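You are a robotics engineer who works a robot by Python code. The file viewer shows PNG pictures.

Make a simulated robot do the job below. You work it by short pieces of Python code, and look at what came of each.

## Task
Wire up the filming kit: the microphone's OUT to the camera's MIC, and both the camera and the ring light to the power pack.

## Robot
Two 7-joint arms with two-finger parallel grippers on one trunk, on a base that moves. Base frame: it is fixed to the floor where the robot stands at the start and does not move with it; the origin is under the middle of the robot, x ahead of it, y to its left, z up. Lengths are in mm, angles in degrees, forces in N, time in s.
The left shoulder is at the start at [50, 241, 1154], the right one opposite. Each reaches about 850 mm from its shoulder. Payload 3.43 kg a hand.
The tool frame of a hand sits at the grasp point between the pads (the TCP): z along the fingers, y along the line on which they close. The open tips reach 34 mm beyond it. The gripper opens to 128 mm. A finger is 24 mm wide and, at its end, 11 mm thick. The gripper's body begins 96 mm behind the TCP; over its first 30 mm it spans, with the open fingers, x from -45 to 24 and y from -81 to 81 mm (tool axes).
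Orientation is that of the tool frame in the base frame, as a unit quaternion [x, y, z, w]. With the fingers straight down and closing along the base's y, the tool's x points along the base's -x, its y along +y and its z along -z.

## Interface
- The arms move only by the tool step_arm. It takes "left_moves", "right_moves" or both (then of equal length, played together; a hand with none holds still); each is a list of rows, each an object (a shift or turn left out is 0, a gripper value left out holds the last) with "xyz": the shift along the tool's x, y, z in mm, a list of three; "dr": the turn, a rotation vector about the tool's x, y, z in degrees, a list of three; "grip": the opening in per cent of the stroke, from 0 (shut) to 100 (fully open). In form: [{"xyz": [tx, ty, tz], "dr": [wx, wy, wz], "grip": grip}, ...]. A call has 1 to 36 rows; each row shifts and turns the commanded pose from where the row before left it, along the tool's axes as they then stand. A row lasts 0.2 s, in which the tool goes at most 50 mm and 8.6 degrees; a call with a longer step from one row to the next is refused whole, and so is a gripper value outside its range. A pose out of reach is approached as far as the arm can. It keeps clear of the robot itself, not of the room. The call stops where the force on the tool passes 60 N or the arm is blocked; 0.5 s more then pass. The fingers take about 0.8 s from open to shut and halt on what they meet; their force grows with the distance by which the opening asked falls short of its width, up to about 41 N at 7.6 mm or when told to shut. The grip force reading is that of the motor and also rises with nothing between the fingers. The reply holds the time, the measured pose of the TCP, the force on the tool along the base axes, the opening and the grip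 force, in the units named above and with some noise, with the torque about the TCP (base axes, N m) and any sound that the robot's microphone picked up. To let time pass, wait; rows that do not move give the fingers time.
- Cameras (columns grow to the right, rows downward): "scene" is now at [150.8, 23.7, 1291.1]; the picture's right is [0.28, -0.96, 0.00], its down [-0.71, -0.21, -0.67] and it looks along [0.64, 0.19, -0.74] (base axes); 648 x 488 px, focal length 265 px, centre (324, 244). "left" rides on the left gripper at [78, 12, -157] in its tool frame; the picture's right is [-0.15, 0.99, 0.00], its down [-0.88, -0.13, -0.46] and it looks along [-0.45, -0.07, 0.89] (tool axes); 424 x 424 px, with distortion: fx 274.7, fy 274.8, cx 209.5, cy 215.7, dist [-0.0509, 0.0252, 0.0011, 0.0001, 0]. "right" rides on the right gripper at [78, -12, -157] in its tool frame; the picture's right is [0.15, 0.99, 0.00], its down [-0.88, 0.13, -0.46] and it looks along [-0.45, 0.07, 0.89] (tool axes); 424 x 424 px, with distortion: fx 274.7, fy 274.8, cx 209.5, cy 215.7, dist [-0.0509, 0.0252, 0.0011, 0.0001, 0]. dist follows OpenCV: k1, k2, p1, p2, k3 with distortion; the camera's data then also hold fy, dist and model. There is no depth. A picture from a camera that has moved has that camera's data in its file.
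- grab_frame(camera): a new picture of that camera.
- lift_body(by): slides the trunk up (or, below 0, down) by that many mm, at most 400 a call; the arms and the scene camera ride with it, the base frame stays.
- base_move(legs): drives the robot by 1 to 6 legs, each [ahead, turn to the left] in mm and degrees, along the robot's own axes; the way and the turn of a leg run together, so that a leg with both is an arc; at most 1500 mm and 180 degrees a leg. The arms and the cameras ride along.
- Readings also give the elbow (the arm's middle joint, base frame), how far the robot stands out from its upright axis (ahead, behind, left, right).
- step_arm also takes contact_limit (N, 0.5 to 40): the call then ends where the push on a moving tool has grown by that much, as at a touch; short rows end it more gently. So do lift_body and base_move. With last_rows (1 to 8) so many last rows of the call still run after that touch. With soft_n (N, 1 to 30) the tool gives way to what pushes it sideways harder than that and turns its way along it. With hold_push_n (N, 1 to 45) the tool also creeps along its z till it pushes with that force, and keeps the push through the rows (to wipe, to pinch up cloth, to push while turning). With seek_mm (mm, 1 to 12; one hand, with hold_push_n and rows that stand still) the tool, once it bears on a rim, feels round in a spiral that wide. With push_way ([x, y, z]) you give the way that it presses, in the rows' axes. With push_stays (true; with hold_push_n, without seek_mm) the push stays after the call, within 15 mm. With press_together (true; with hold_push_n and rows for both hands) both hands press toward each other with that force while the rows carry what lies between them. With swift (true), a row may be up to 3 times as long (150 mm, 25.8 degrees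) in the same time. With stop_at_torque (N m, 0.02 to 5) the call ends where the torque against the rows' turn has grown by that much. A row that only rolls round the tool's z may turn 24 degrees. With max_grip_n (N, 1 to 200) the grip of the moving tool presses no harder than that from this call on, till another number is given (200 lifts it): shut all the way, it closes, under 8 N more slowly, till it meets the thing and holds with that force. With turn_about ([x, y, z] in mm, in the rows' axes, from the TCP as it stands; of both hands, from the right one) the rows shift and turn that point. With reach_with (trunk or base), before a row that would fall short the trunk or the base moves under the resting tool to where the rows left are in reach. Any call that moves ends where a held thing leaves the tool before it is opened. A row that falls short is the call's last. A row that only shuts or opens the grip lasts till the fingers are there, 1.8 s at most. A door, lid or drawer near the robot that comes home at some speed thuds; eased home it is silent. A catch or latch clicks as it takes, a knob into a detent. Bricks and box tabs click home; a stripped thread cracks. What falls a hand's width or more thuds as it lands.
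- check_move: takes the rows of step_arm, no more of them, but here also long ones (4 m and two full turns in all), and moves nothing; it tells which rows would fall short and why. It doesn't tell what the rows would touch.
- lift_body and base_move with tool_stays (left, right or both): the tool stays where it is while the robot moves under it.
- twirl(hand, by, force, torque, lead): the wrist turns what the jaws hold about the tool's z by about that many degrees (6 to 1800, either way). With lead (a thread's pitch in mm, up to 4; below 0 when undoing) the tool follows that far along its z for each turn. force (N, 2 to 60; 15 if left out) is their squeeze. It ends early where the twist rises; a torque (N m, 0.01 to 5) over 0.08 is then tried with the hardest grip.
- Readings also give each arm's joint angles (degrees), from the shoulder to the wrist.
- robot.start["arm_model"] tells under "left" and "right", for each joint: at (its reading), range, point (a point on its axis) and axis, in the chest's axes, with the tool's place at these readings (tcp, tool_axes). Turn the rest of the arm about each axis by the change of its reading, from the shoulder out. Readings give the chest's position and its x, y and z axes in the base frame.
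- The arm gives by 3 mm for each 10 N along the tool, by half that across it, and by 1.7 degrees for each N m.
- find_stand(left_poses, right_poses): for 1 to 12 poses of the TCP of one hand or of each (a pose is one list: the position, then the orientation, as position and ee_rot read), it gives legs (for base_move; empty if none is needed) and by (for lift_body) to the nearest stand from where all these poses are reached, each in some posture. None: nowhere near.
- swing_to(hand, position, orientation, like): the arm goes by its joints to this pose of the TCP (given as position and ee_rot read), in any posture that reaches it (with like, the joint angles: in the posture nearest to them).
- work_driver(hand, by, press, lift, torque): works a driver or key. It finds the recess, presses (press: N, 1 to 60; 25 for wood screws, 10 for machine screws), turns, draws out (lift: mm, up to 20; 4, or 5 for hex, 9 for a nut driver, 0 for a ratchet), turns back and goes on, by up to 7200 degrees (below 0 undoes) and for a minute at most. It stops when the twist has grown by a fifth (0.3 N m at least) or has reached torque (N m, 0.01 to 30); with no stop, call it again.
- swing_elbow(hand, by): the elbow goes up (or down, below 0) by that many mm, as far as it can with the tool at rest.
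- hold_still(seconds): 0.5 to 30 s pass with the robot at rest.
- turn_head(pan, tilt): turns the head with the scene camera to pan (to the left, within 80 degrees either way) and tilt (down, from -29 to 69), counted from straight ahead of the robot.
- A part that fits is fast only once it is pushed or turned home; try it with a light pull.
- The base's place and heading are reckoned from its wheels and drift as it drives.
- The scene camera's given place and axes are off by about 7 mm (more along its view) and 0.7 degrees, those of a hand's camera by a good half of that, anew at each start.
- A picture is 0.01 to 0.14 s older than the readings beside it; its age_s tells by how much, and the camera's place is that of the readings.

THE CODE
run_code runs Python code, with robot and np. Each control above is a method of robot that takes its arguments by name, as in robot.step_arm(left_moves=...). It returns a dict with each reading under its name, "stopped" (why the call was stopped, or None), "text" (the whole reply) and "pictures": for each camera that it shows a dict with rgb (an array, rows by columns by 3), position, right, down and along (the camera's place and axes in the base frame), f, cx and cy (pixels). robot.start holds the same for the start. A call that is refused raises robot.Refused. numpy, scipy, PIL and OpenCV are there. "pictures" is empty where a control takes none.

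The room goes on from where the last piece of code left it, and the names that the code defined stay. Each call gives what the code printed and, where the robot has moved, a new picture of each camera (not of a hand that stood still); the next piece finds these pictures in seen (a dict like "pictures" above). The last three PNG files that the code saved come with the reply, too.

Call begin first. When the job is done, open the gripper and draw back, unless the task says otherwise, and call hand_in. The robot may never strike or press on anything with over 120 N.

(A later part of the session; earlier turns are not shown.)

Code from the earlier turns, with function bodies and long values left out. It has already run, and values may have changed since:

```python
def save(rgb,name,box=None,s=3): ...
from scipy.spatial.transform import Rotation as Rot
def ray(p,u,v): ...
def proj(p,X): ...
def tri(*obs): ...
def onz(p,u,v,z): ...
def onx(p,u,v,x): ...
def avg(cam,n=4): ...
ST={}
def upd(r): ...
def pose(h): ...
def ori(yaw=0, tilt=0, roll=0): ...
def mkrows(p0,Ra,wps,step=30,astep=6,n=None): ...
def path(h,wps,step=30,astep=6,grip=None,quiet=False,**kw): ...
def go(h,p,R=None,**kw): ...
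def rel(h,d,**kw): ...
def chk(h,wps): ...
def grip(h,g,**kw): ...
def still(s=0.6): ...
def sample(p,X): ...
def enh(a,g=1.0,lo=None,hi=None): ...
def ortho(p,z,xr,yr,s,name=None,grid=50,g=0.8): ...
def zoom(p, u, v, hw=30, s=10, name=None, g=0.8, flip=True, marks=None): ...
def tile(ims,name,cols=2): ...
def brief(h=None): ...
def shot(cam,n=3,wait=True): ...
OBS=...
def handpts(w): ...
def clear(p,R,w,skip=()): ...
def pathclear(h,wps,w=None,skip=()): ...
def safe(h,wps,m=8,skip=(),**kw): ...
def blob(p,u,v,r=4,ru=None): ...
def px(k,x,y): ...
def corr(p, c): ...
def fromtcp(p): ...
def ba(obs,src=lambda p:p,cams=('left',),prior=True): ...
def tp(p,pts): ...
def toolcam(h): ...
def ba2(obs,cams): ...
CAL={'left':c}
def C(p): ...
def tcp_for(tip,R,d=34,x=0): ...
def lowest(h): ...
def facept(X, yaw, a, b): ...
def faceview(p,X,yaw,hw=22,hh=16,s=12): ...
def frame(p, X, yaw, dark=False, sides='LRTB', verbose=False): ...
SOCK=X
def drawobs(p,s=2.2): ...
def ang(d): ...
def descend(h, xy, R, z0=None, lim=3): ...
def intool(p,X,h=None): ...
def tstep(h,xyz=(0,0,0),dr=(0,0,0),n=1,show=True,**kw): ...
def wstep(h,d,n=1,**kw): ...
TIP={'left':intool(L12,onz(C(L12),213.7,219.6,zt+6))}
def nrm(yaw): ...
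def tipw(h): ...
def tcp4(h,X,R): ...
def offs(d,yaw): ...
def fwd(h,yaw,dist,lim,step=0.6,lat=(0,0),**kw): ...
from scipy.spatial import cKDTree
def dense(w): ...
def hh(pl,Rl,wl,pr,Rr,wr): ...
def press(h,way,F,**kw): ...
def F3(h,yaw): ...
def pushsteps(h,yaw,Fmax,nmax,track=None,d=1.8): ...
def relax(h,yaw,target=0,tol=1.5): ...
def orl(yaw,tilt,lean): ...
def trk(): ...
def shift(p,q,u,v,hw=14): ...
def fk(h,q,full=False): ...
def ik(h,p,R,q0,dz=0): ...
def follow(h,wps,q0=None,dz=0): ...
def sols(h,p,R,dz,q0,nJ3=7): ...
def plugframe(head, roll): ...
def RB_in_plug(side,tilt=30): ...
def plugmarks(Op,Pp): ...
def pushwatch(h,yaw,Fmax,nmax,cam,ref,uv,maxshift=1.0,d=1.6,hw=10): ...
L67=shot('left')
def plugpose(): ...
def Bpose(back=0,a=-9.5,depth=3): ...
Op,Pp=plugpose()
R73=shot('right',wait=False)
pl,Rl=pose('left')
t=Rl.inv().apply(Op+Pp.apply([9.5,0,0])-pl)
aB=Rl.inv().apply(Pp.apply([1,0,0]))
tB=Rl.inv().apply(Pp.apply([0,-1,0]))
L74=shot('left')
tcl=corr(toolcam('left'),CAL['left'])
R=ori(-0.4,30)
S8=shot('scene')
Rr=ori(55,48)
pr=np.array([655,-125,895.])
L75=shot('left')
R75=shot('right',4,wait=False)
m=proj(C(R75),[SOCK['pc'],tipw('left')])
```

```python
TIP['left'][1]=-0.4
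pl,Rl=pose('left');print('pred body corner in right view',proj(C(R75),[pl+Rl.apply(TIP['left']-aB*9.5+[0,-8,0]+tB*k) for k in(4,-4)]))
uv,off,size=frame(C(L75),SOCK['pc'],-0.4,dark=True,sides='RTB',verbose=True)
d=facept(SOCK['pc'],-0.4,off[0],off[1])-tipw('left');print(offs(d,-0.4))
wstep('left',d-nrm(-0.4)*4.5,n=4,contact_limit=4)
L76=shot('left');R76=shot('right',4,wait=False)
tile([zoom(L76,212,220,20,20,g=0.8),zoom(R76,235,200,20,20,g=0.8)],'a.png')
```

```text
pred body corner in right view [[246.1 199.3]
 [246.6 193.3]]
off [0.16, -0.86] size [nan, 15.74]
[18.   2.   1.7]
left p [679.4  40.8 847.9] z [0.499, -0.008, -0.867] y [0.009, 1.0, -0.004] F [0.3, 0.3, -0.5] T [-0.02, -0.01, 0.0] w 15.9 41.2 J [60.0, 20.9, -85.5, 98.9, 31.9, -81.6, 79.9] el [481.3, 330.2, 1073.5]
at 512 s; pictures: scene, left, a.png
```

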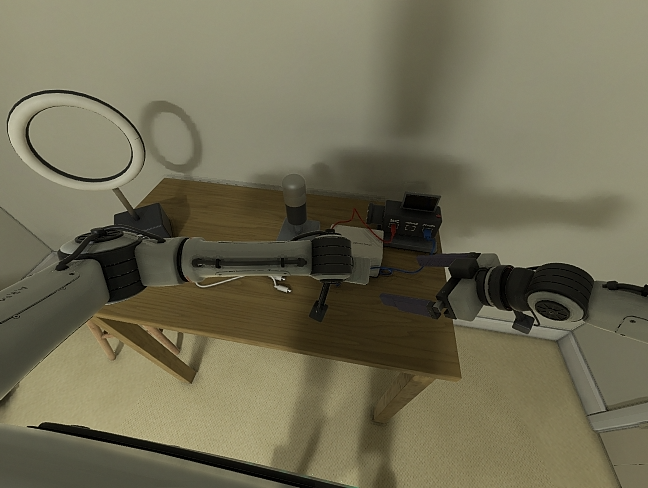

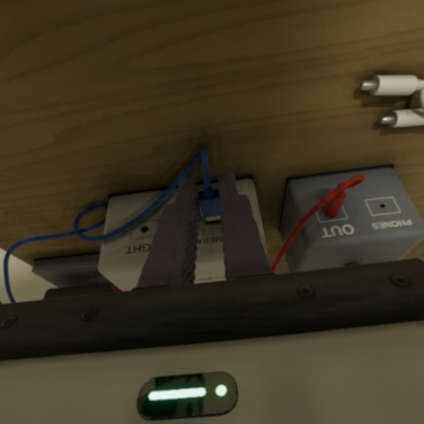

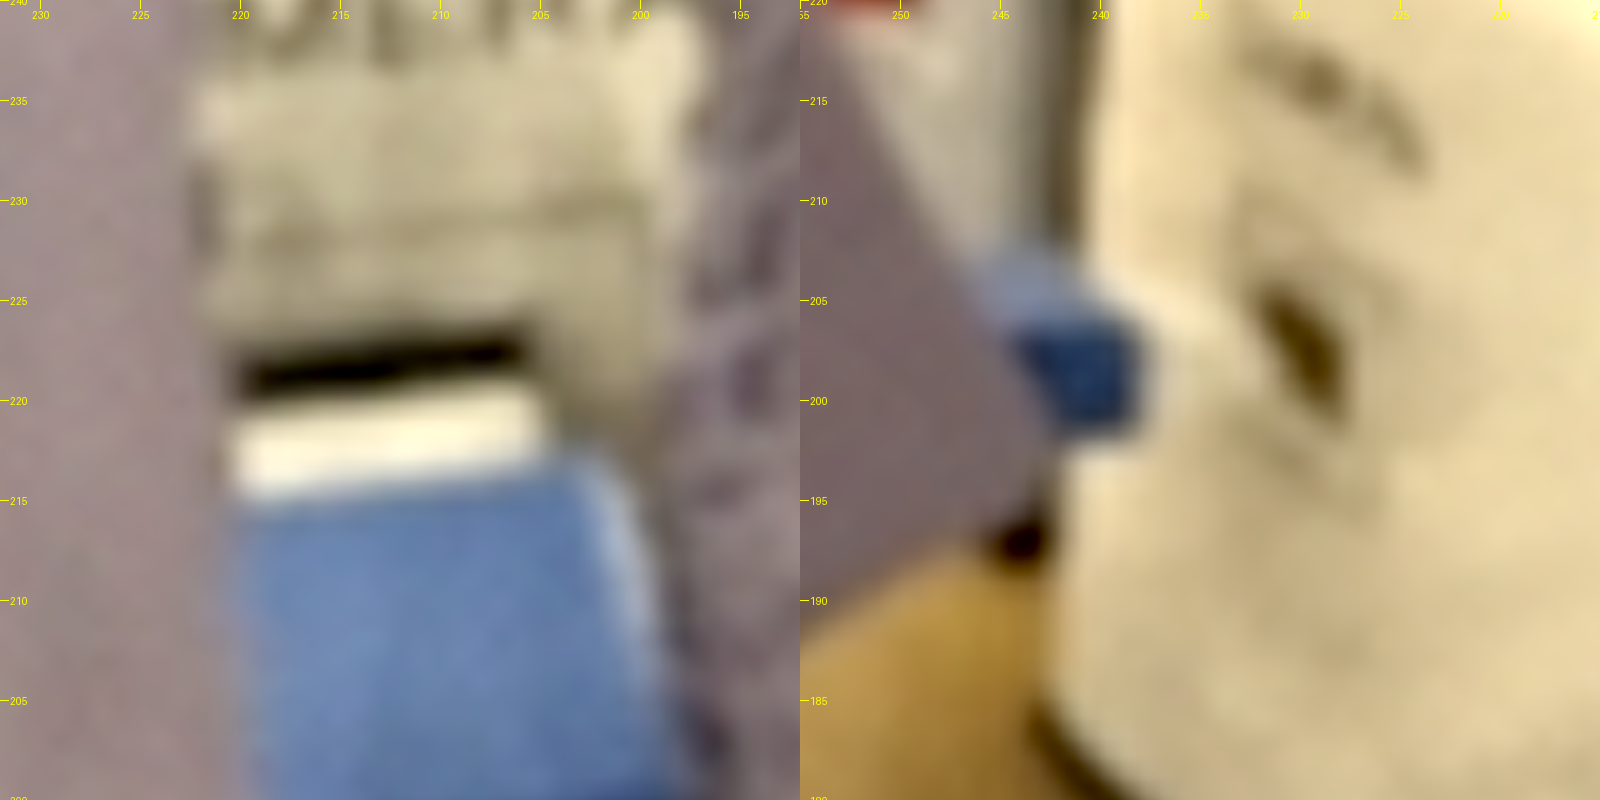

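```python
fwd('left',-0.4,1.5,None,lat=(0,-1.1))
fwd('left',-0.4,10,5)
L77=shot('left');R77=shot('right',4,wait=False)
tile([zoom(L77,212,220,20,20,g=0.8),zoom(R77,235,200,20,20,g=0.8)],'a.png')
for yw,tl in[(60,42),(75,42),(85,45)]:
    Rr=ori(yw,tl);pr=tcp_for([790,15,864],Rr)
    print(yw,tl,hh(*pose('left'),16,pr,Rr,4).round(),{k:round(v) for k,v in clear(pr,Rr,4).items() if v<50})
ortho(C(L67),856,(720,900),(-110,120),4,'b.png',grid=20)
```

```text
tip [725.7  39.7 824. ] F(n,l,u) [ 0.  -0.4 -0.8] T [0.01, 0.04, 0.0] w 15.9 []
tip [733.   38.6 824.8] F(n,l,u) [-0.5  0.4  0.9] T [0.01, -0.05, -0.02] w 15.9 ["stopped in row 14 (left hand): the force on the tool changed by as much as was asked; the commanded pose now lies on the row's line, as far along as the tool got"]
60 42 2.0 {'pack': 1}
75 42 6.0 {'pack': 1, 'camscreen': 32}
85 45 25.0 {'pack': 1, 'cambody': 49, 'camscreen': 12}
at 518 s; pictures: scene, left, a.png, b.png
```

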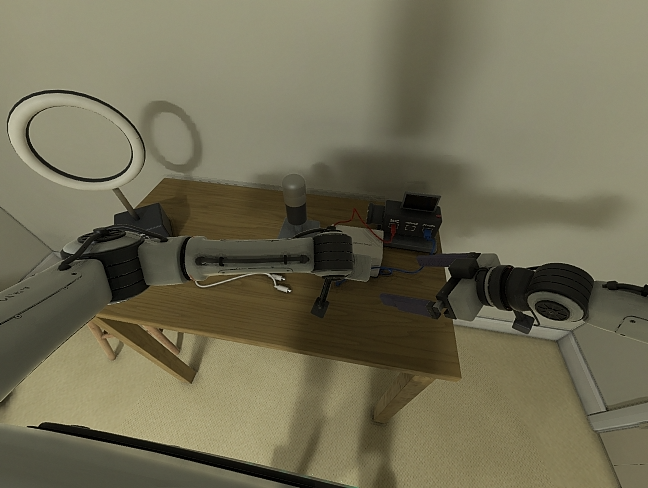

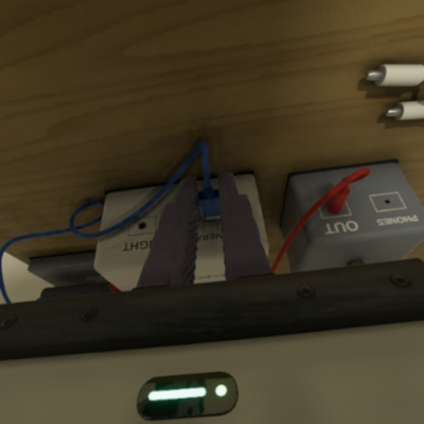

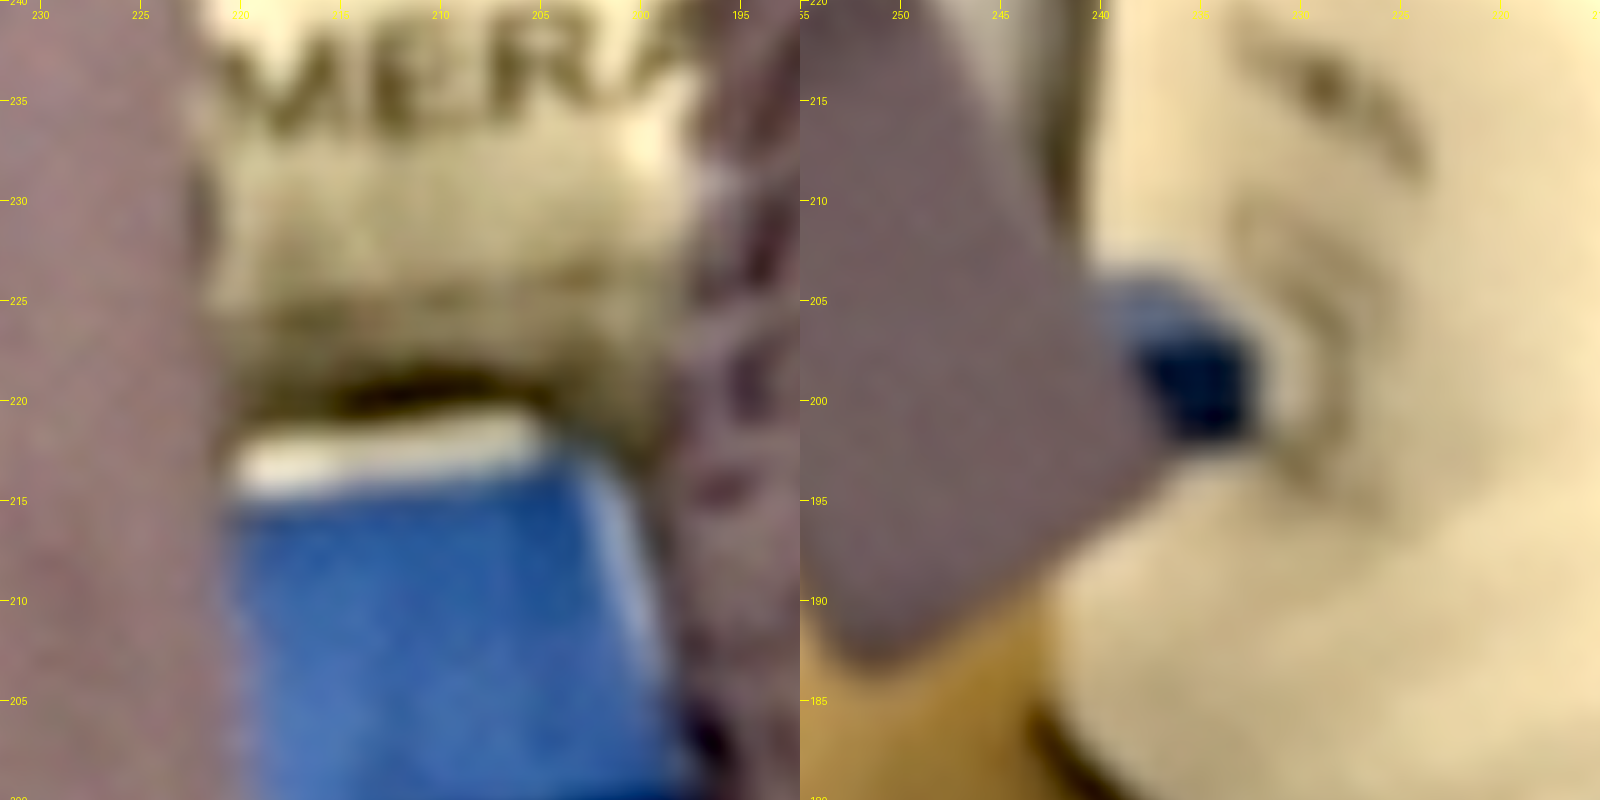

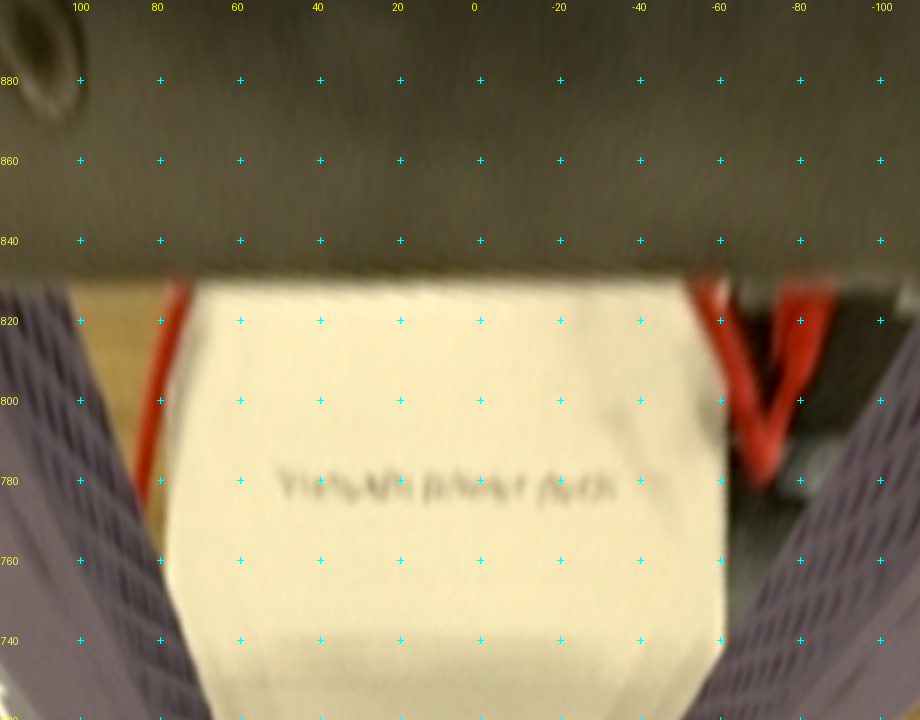

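```python
def holdsearch(pl,Rl,wl,tips):
    tree=cKDTree(Rl.apply(dense(wl))+pl);D=dense(4);out=[]
    for tip in tips:
      for yw in range(30,101,10):
        for tl in range(25,71,10):
            for ro in(-90,-60,-30,0,30,60):
                Rr=ori(yw,tl,ro);low=min(Rr.apply([x,y,0])[2] for x in(-12,12) for y in(-13,13))
                pr=tcp_for([tip[0],tip[1],854-low],Rr)
                a=tree.query(Rr.apply(D)+pr)[0].min();c=clear(pr,Rr,4,skip=('pack',));X=Rr.apply(handpts(4))+pr
                if X[handpts(4)[:,2]<-60][:,2].min()<885: continue
                out.append((round(min(a,min(c.values())),1),tip,yw,tl,ro,pr,Rr))
    out.sort(key=lambda t:-t[0]);return out
pl,Rl=pose('left')
res=holdsearch(pl+[7,0,0],Rl,16,[(790,5),(805,5),(790,-15)])
for o in res[:10]:
    q,e=ik('right',o[5],o[6],[75,35,-100,80,100,-35,-10]);print(o[:5],q.round(),round(e,1))
```

```text
(np.float64(57.0), (790, 5), 90, 25, -90) [  78.    3.  -89.   32.  107.  -69. -157.] 0.0
(np.float64(52.3), (790, 5), 80, 25, -90) [  79.    8.  -92.   45.  104.  -62. -139.] 0.0
(np.float64(48.2), (790, -15), 80, 25, -90) [  79.   12.  -92.   47.  104.  -63. -140.] 0.0
(np.float64(46.4), (790, -15), 70, 35, -90) [  75.   22.  -90.   63.  101.  -49. -128.] 0.0
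(np.float64(46.3), (790, -15), 70, 25, -90) [  80.   15.  -95.   56.  100.  -57. -123.] 0.0
(np.float64(46.1), (790, -15), 90, 25, -90) [  78.    6.  -89.   35.  107.  -69. -157.] 0.0
(np.float64(45.5), (790, -15), 70, 45, 60) [ 74.  27. -94.  66. 115. -39.  11.] 0.0
(np.float64(44.5), (790, -15), 80, 25, -60) [  79.   12.  -93.   48.  105.  -62. -110.] 0.0
(np.float64(43.9), (805, 5), 70, 25, -90) [  80.    9.  -94.   47.  101.  -58. -127.] 0.0
(np.float64(43.8), (805, 5), 70, 35, -90) [  75.   16.  -89.   55.  102.  -50. -131.] 0.0
at 518 s; pictures: none, as the robot has not moved
```

```python
def hhpath(h,wps,w):
    o='left' if h=='right' else 'right';po,Ro=pose(o);tree=cKDTree(Ro.apply(dense(ST[o+'_grip_width']))+po);D=dense(w);p,R=pose(h);m=1e9
    for row in mkrows(p,R,wps,15,5):
        p=p+R.apply(row['xyz']);R=R*Rot.from_rotvec(row['dr'],degrees=True);m=min(m,tree.query(R.apply(D)+p)[0].min())
    return m
def holdpack(tip=(790,0)):
    Rr=ori(75,30,-90);low=min(Rr.apply([x,y,0])[2] for x in(-12,12) for y in(-13,13))
    wps=[([690,-210,1010],ori(62,35,-45)),([750,-130,1030],Rr),(tcp_for([tip[0],tip[1],854-low+15],Rr),Rr)]
    m=hhpath('right',wps,4);print('hh',m);assert m>20
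    safe('right',wps,step=20)
    rel('right',[0,0,-22],step=1.2,contact_limit=3)
    assert ST['stopped']
    press('right',[0,0,-1],22)
go('right',[650,-190,930],ori(55,45),grip=3)
holdpack();brief('left')
```

```text
right p [ 649.3 -190.8  929.7] z [0.412, 0.58, -0.703] y [-0.818, 0.575, -0.004] F [-0.3, 0.1, 0.2] T [0.01, 0.0, 0.01] w 4.0 0.0 J [79.0, 68.9, -101.1, 114.3, 88.0, -27.7, -14.9] el [347.3, -524.5, 1189.5]
hh 57.945776368751275
right p [785.1 -16.8 902.6] z [0.124, 0.481, -0.868] y [-0.226, -0.838, -0.497] F [-0.5, 0.7, -0.5] T [-0.02, -0.03, -0.03] w 4.0 0.0 J [78.5, 15.4, -91.2, 55.4, 103.0, -56.8, -132.1] el [518.9, -306.2, 1160.3]
right p [786.  -16.4 895.5] z [0.124, 0.481, -0.868] y [-0.226, -0.838, -0.497] F [-0.2, 0.8, 0.6] T [0.0, -0.03, 0.01] w 4.0 0.0 J [77.7, 15.1, -91.0, 54.5, 102.8, -56.5, -132.8] el [519.8, -305.7, 1155.2]
  >> ["stopped in row 9 (right hand): the force on the tool changed by as much as was asked; the commanded pose now lies on the row's line, as far along as the tool got"]
right p [785.8 -16.8 895.1] z [0.128, 0.484, -0.866] y [-0.224, -0.836, -0.5] F [-5.5, -5.3, 22.2] T [-0.1, 0.16, 0.12] w 3.5 0.1 J [77.2, 14.8, -90.4, 53.7, 102.7, -56.5, -133.4] el [518.8, -303.3, 1156.2]
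left p [685.1  38.5 846.7] z [0.5, -0.003, -0.866] y [0.006, 1.0, -0.0] F [-1.3, 1.0, -3.0] T [0.01, 0.14, 0.04] w 15.7 41.0 J [59.7, 20.2, -85.3, 96.7, 31.8, -80.5, 79.0] el [482.0, 328.2, 1072.2]
at 530 s; pictures: scene, right
```

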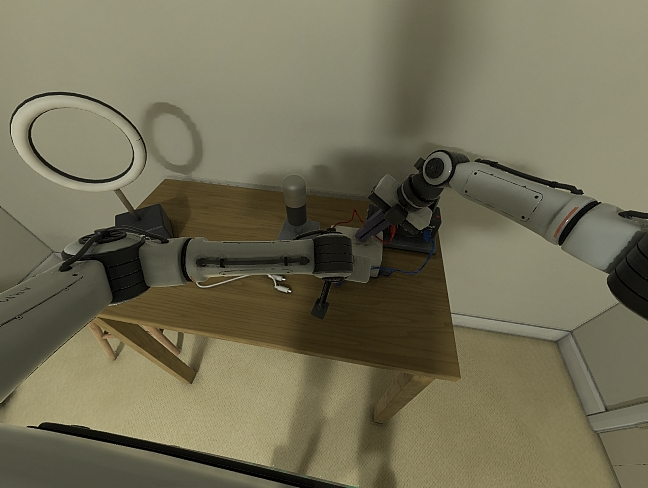

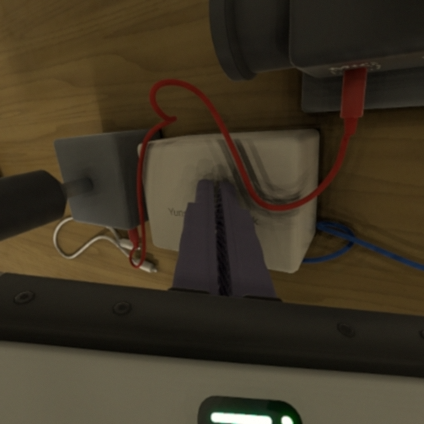

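```python
print(pushwatch('left',-0.4,24,14,None,None,None))
L78=shot('left');brief()
zoom(L78,212,215,25,16,'a.png',g=0.8)
```

```text
tip [732.2  38.5 824.1] F(n,l,u) [-4.3  0.9 -1.4] T [-0.01, 0.14, 0.02] w 15.7 []
   shift [0. 0.]
tip [732.7  40.  825. ] F(n,l,u) [-4.9 -0.1 -1.2] T [0.01, 0.17, 0.02] w 15.7 []
   shift [0. 0.]
tip [733.2  38.  823.8] F(n,l,u) [-5.9  0.5 -0.5] T [0.02, 0.19, -0.01] w 15.7 []
   shift [0. 0.]
tip [734.1  38.5 824.3] F(n,l,u) [-8.6  2.3  1.2] T [0.07, 0.13, 0.1] w 15.7 []
   shift [0. 0.]
tip [736.1  39.3 824.2] F(n,l,u) [-9.4  2.8 -0.4] T [0.02, 0.25, 0.08] w 15.7 []
   shift [0. 0.]
tip [737.9  38.5 824.7] F(n,l,u) [-8.3  1.  -0.5] T [0.07, 0.23, 0.01] w 15.7 ['heard: snap']
   shift [0. 0.]
tip [740.   39.6 824.5] F(n,l,u) [-8.5  0.8 -1.5] T [0.02, 0.25, 0.03] w 15.7 []
   shift [0. 0.]
2
left p [694.6  40.5 846.5] z [0.497, -0.008, -0.868] y [0.009, 1.0, -0.004] F [-10.1, 0.6, -1.9] T [0.04, 0.25, 0.06] w 15.7 41.0 J [60.0, 19.6, -84.7, 94.6, 32.7, -79.6, 77.5] el [481.9, 325.4, 1073.8]
right p [785.8 -16.8 895.1] z [0.13, 0.486, -0.864] y [-0.224, -0.835, -0.503] F [-4.5, -5.5, 20.7] T [-0.07, 0.18, 0.02] w 3.6 0.0 J [77.1, 14.9, -90.4, 53.7, 102.6, -56.3, -133.5] el [515.7, -302.8, 1154.8]
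at 539 s; pictures: scene, left, a.png
```

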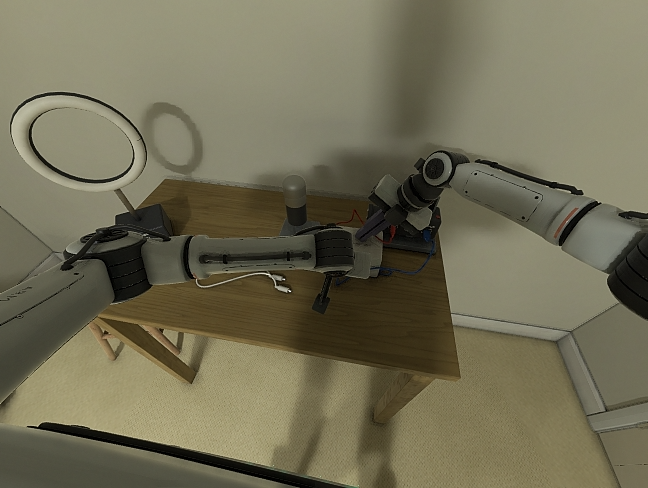

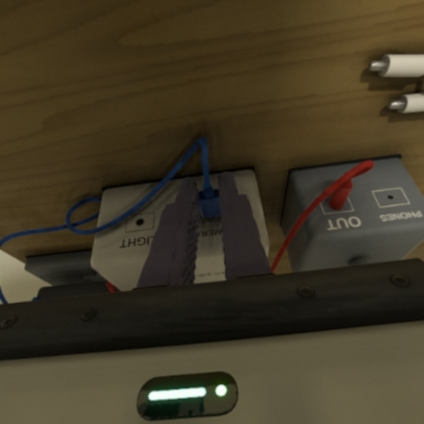

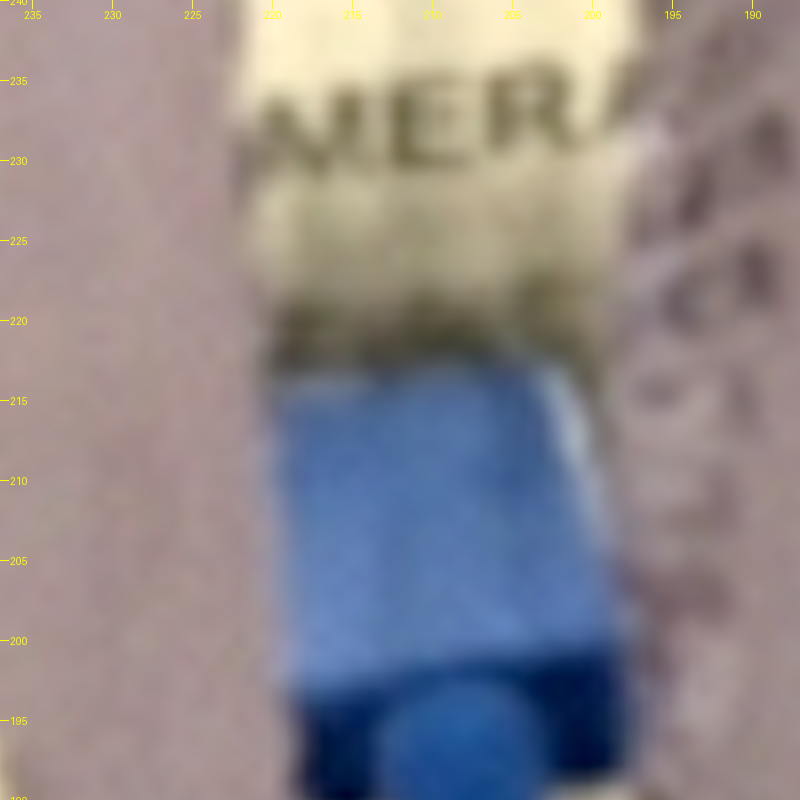

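```python
import inspect
for i in range(2):
    fwd('left',-0.4,1.4,None)
relax('left',-0.4,0)
grip('left',28)
p=shot('left',3);zoom(p,212,212,200,2,'a.png')
```

```text
tip [740.1  39.6 824.6] F(n,l,u) [-13.7   0.6   0.4] T [0.02, 0.3, 0.07] w 15.7 []
tip [740.1  39.8 824.5] F(n,l,u) [-14.1   2.6   0.1] T [0.05, 0.23, 0.14] w 15.7 []
tip [740.1  39.7 824.6] F(n,l,u) [-2.8 -0.5 -2.9] T [-0.01, 0.2, 0.04] w 15.7 []
tip [740.2  39.6 824.7] F(n,l,u) [-1.7 -1.7 -2.4] T [-0.03, 0.14, -0.04] w 15.7 []
tip [740.1  39.8 824.5] F(n,l,u) [-3.1 -1.8  0. ] T [-0.07, 0.09, -0.01] w 15.7 []
tip [740.2  39.9 824.6] F(n,l,u) [ 0.  -2.1  0. ] T [-0.03, 0.03, -0.06] w 15.7 []
tip [739.6  37.7 825.1] F(n,l,u) [-2.1 -1.5  2.5] T [-0.04, -0.07, -0.03] w 15.7 []
left p [694.1  39.8 845.3] z [0.506, -0.01, -0.863] y [0.01, 1.0, -0.006] F [-0.1, 0.3, -0.3] T [0.0, -0.01, -0.03] w 35.9 0.1 J [59.5, 19.9, -84.7, 94.8, 31.7, -79.2, 77.7] el [480.6, 327.6, 1072.8]
at 549 s; pictures: scene, left, a.png
```

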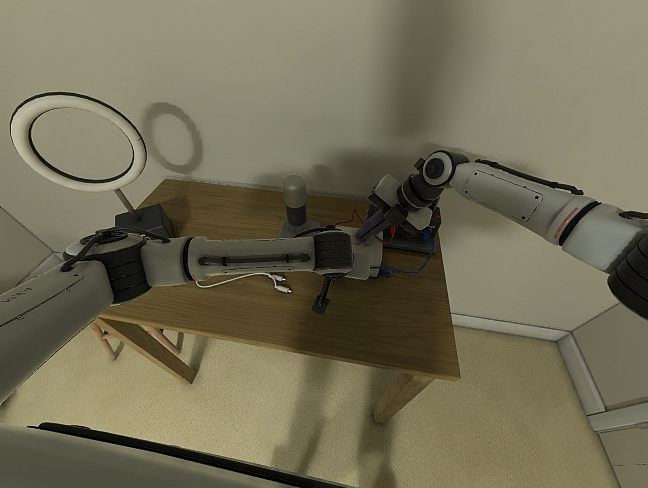

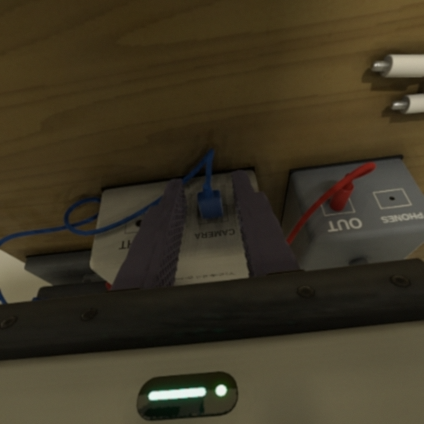

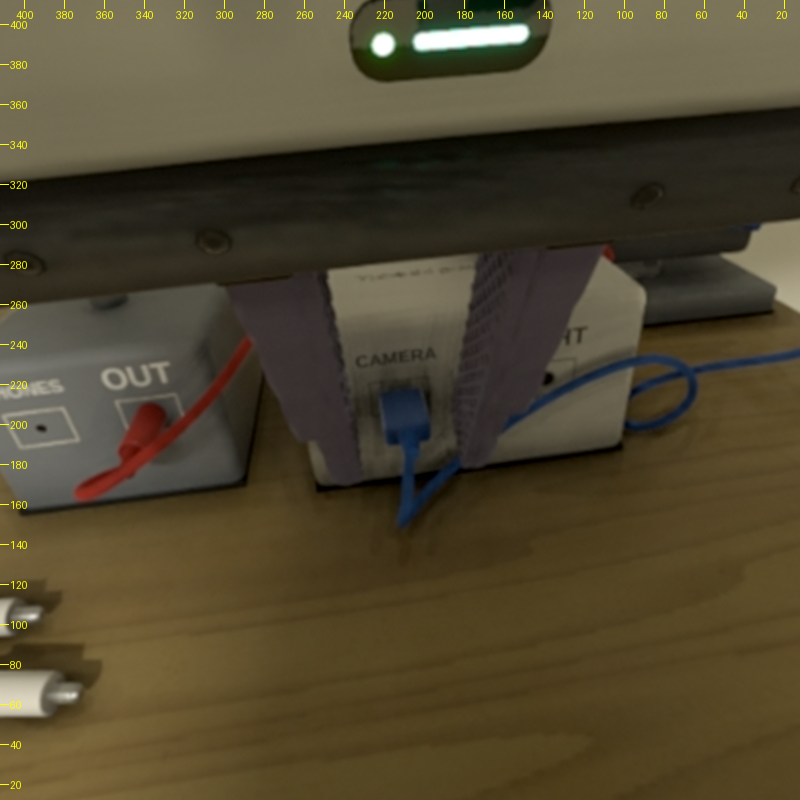

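```python
wstep('left',[-15,0,45],n=6)
wstep('right',[0,0,15],n=4)
wstep('right',[0,0,30],n=3)
p=shot('left',3);zoom(p,190,160,110,4,'a.png')
print(OBS)
```

```text
left p [678.4  40.4 889.3] z [0.504, -0.012, -0.864] y [0.01, 1.0, -0.008] F [0.6, 0.2, 0.2] T [0.0, -0.01, -0.01] w 35.9 0.1 J [62.8, 21.4, -82.9, 102.3, 35.2, -85.8, 79.1] el [485.5, 334.0, 1091.2]
right p [787.1 -15.7 895.6] z [0.127, 0.479, -0.869] y [-0.223, -0.84, -0.495] F [0.7, -0.8, -0.5] T [0.02, 0.01, 0.02] w 3.9 0.0 J [77.4, 14.9, -90.1, 54.4, 102.0, -56.9, -132.6] el [522.0, -305.7, 1152.7]
right p [787.  -16.6 926.4] z [0.125, 0.479, -0.869] y [-0.223, -0.84, -0.495] F [-1.0, -1.7, 0.1] T [0.02, -0.01, 0.05] w 3.9 0.0 J [79.9, 15.9, -88.9, 56.6, 101.8, -59.5, -130.4] el [518.8, -307.7, 1169.2]
{'table': ((510, -235, 700), (1070, 740, 778.7)), 'wall': ((1065, -1000, 0), (1200, 1000, 2000)), 'micbase': ((742, 106, 700), (848, 213, 853)), 'michead': ((770, 134, 878), (819, 183, 1030)), 'pack': ((730, -58, 700), (838, 80, 855)), 'camplate': ((836, -217, 700), (950, -55, 800)), 'cambody': ((859, -205, 700), (930, -10, 886)), 'camscreen': ((880, -180, 880), (920, -95, 940)), 'ringbase': ((672, 522, 700), (850, 700, 856)), 'ring': ((670, 505, 850), (850, 715, 1195)), 'redplug1': ((705, 128, 815), (745, 148, 833)), 'redplug2': ((825, -100, 836), (866, -80, 854)), 'blueplug1': ((825, -190, 838), (862, -170, 854))}
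at 554 s; pictures: scene, right, left, a.png
```

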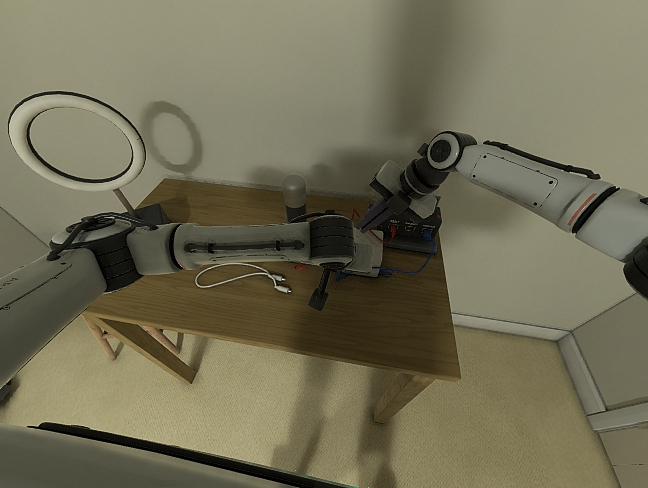

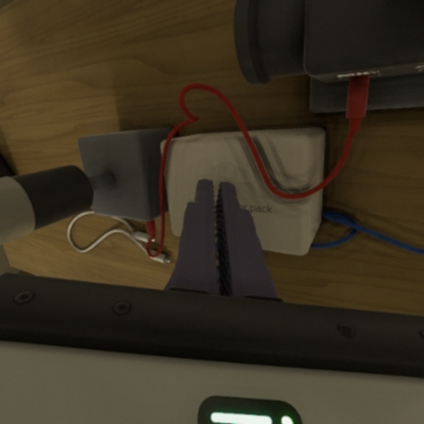

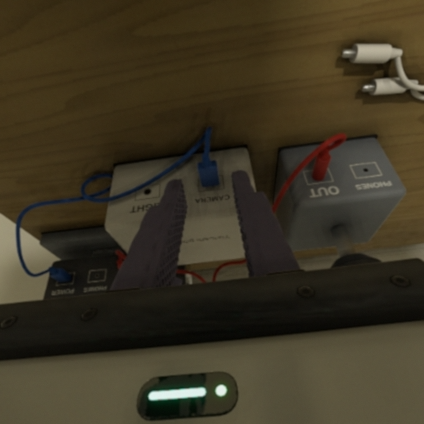

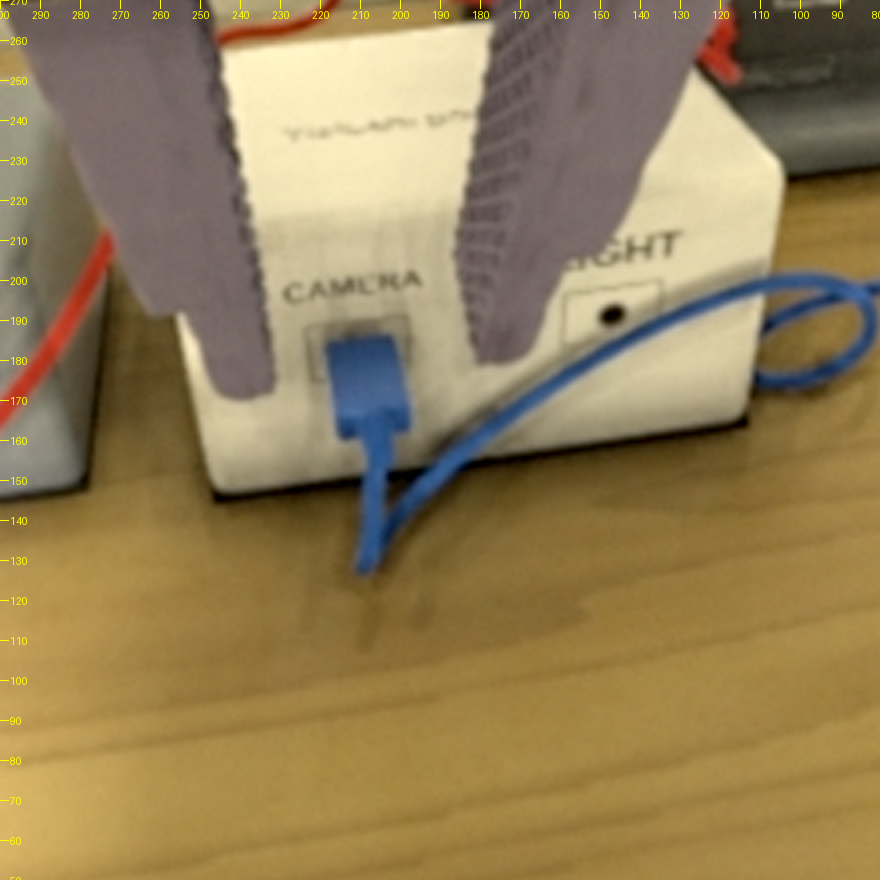

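```python
pA=p
Rr=ori(75,30,-90)
wps=[([750,-130,1030],Rr),([690,-210,1010],ori(62,35,-45)),([650,-190,930],ori(55,45))]
print(hhpath('right',wps,4))
safe('right',wps,step=25)
pr=shot('right',3);zoom(pr,212,212,200,2,'a.png')
print(proj(C(pr),SOCK['pl']))
```

```text
63.14828311047164
right p [ 649.4 -190.5  929.4] z [0.408, 0.584, -0.702] y [-0.818, 0.575, 0.003] F [0.4, -0.1, -0.6] T [-0.02, -0.07, -0.03] w 3.9 0.2 J [78.2, 68.9, -100.0, 114.2, 88.7, -28.2, -15.5] el [345.3, -521.0, 1190.4]
[[228.6 188. ]]
at 560 s; pictures: scene, right, a.png
```

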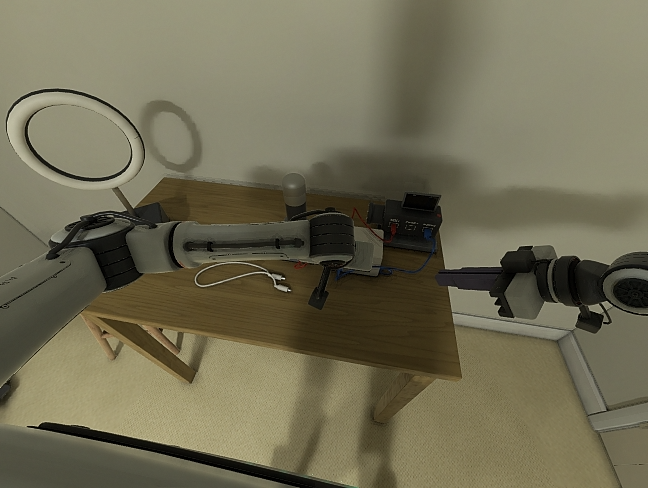

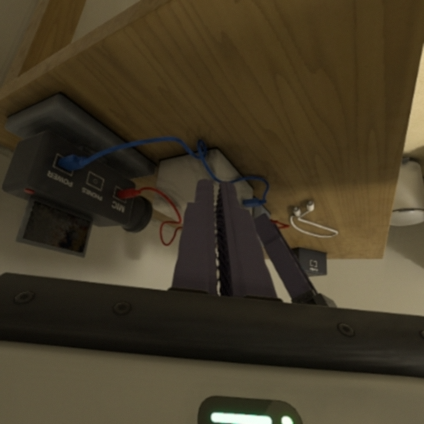

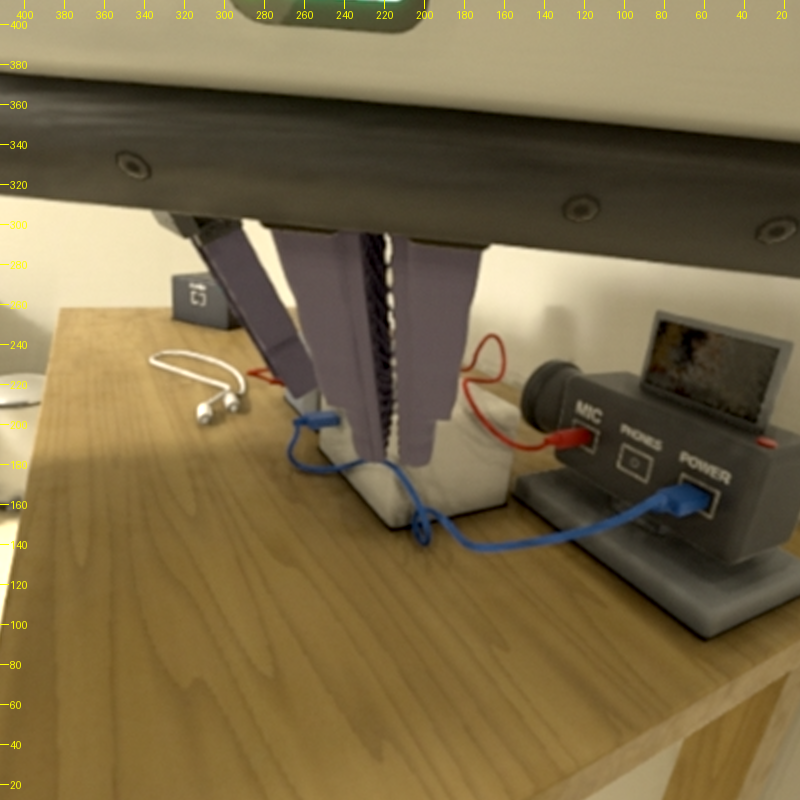

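```python
grip('right',60)
pr=shot('right',4);zoom(pr,228,180,55,8,'a.png',marks=proj(C(pr),SOCK['pl']))
pA=shot('left',4);zoom(pA,150,180,55,8,'b.png',marks=proj(C(pA),SOCK['pl']))
```

```text
right p [ 649.8 -190.9  929.7] z [0.408, 0.582, -0.703] y [-0.819, 0.574, 0.0] F [-0.2, -0.6, 0.1] T [-0.05, -0.01, -0.03] w 76.3 0.0 J [78.3, 68.9, -99.9, 114.1, 88.9, -28.3, -15.7] el [345.3, -521.0, 1190.4]
at 562 s; pictures: scene, right, a.png, b.png
```

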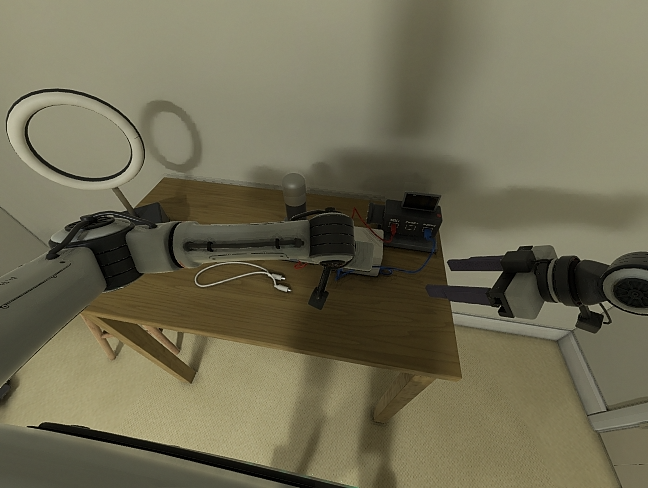

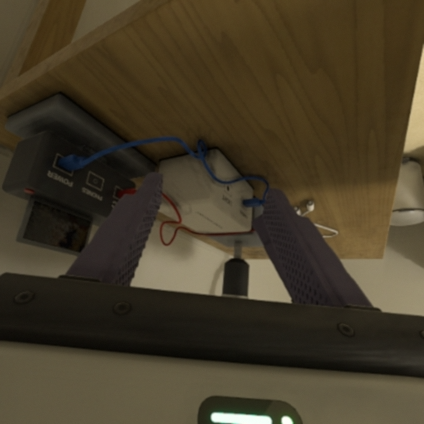

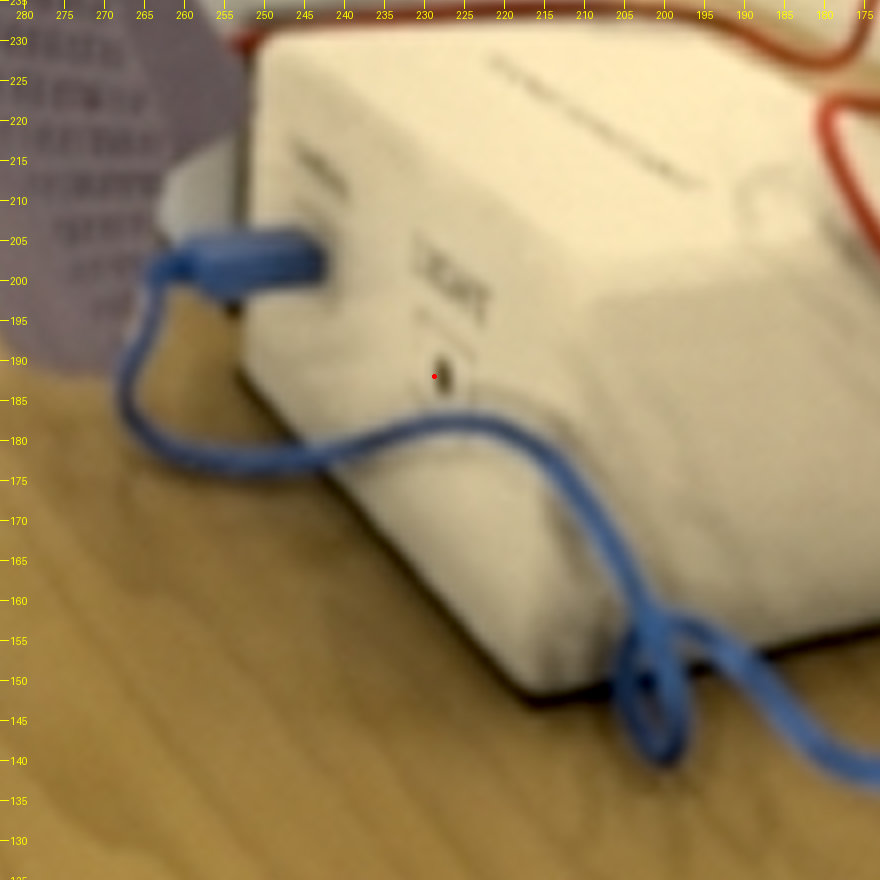

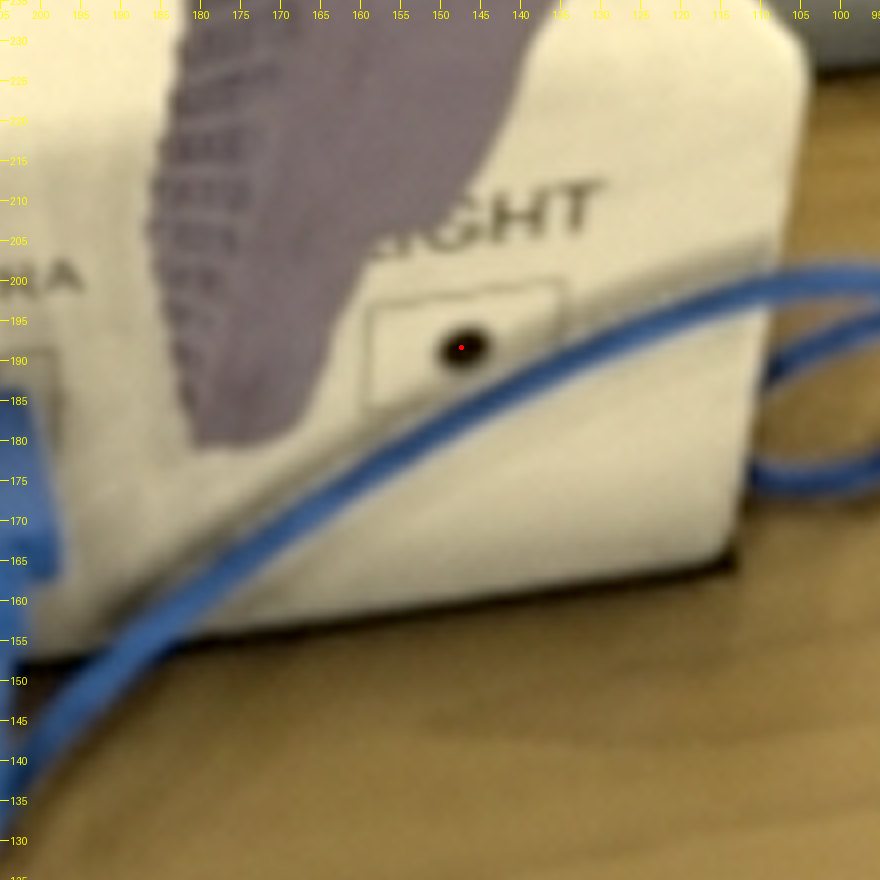

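```python
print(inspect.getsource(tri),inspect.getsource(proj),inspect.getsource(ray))
cl=np.array([(203,137),(195,147.5),(185,157),(175,165),(165,171.5),(155,178.5),(147,183.3),(135,189.5),(125,194),(110,199),(100,200)],float)
cr=np.array([(267,186),(265,180),(260,177.8),(252,177.3),(243,178),(235,180.5),(227,182.3),(220,181),(215,178),(210,171),(205,163),(202,157)],float)
def dens(c,n=30):
    t=np.arange(len(c));tt=np.linspace(0,len(c)-1,n*len(c));return np.c_[np.interp(tt,t,c[:,0]),np.interp(tt,t,c[:,1])]
crd=dens(cr);CA=C(pA);CR=C(pr)
for u,v in cl:
    o=np.array(CA['position']);d=ray(CA,u,v)
    d=d[1] if isinstance(d,tuple) else d
    X=o+np.outer(np.arange(180,330,0.25),d/np.linalg.norm(d));uv=proj(CR,X)
    dd,ii=cKDTree(crd).query(uv);k=dd.argmin();print((u,v),X[k].round(1),dd[k].round(2),crd[ii[k]].round(1))
```

```text
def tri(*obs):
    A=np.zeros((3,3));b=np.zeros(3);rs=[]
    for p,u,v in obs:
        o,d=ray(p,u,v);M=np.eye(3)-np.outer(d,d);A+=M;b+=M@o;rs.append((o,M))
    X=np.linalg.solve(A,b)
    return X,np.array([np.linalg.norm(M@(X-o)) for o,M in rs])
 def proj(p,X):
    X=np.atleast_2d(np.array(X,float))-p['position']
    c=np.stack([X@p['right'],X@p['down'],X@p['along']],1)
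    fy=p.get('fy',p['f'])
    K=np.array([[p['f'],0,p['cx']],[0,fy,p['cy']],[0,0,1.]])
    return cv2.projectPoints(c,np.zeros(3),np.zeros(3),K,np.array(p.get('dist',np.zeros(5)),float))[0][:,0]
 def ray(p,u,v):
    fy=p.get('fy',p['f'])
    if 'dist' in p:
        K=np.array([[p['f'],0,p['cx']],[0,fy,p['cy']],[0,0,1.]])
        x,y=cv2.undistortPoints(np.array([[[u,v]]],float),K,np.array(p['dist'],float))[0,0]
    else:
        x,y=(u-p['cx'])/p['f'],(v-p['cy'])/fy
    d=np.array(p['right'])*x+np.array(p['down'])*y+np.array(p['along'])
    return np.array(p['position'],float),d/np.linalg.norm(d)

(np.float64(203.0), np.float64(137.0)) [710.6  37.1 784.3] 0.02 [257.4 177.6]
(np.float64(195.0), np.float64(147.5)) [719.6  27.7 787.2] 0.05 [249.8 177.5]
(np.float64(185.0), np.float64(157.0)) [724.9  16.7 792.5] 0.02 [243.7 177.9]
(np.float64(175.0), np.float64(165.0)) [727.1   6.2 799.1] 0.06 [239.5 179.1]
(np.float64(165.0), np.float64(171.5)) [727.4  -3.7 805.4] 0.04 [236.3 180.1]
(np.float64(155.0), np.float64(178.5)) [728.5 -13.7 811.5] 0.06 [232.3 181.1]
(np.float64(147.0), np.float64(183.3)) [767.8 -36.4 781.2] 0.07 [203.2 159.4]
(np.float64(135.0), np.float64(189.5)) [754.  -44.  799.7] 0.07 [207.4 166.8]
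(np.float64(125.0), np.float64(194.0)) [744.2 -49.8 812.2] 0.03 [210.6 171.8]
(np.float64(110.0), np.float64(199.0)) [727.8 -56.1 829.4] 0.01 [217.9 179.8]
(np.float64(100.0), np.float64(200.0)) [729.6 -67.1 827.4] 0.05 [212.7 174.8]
at 562 s; pictures: none, as the robot has not moved
```

```python
OBS['blueplug2']=((700,30,818),(730,48,832))
wps=[([680,-40,930],ori(0,10))]
print(hhpath('left',wps,36))
wr=[([640,-240,940],ori(55,45))]
safe('right',wr,grip=3)
print(hhpath('left',wps,36))
safe('left',wps,step=20)
pB=shot('left',4);uv=proj(C(pB),[735,-70,810])[0];print(uv);zoom(pB,*uv,100,4,'a.png')
```

```text
71.43102655394209
right p [ 640.  -239.3  939.3] z [0.401, 0.58, -0.709] y [-0.82, 0.572, 0.004] F [0.2, -0.3, 0.3] T [0.01, 0.0, 0.02] w 4.0 0.0 J [77.4, 76.5, -97.0, 113.6, 101.5, -32.0, -30.8] el [308.1, -539.4, 1197.0]
117.49304325353603
left p [679.7 -39.2 930.7] z [0.179, 0.006, -0.984] y [0.003, 1.0, 0.006] F [-0.6, 0.1, 0.9] T [-0.01, 0.03, 0.0] w 35.9 0.1 J [70.3, 2.0, -73.3, 76.4, 56.9, -96.5, 68.1] el [518.0, 229.9, 1119.9]
[184.9 189.1]
at 566 s; pictures: scene, right, left, a.png
```

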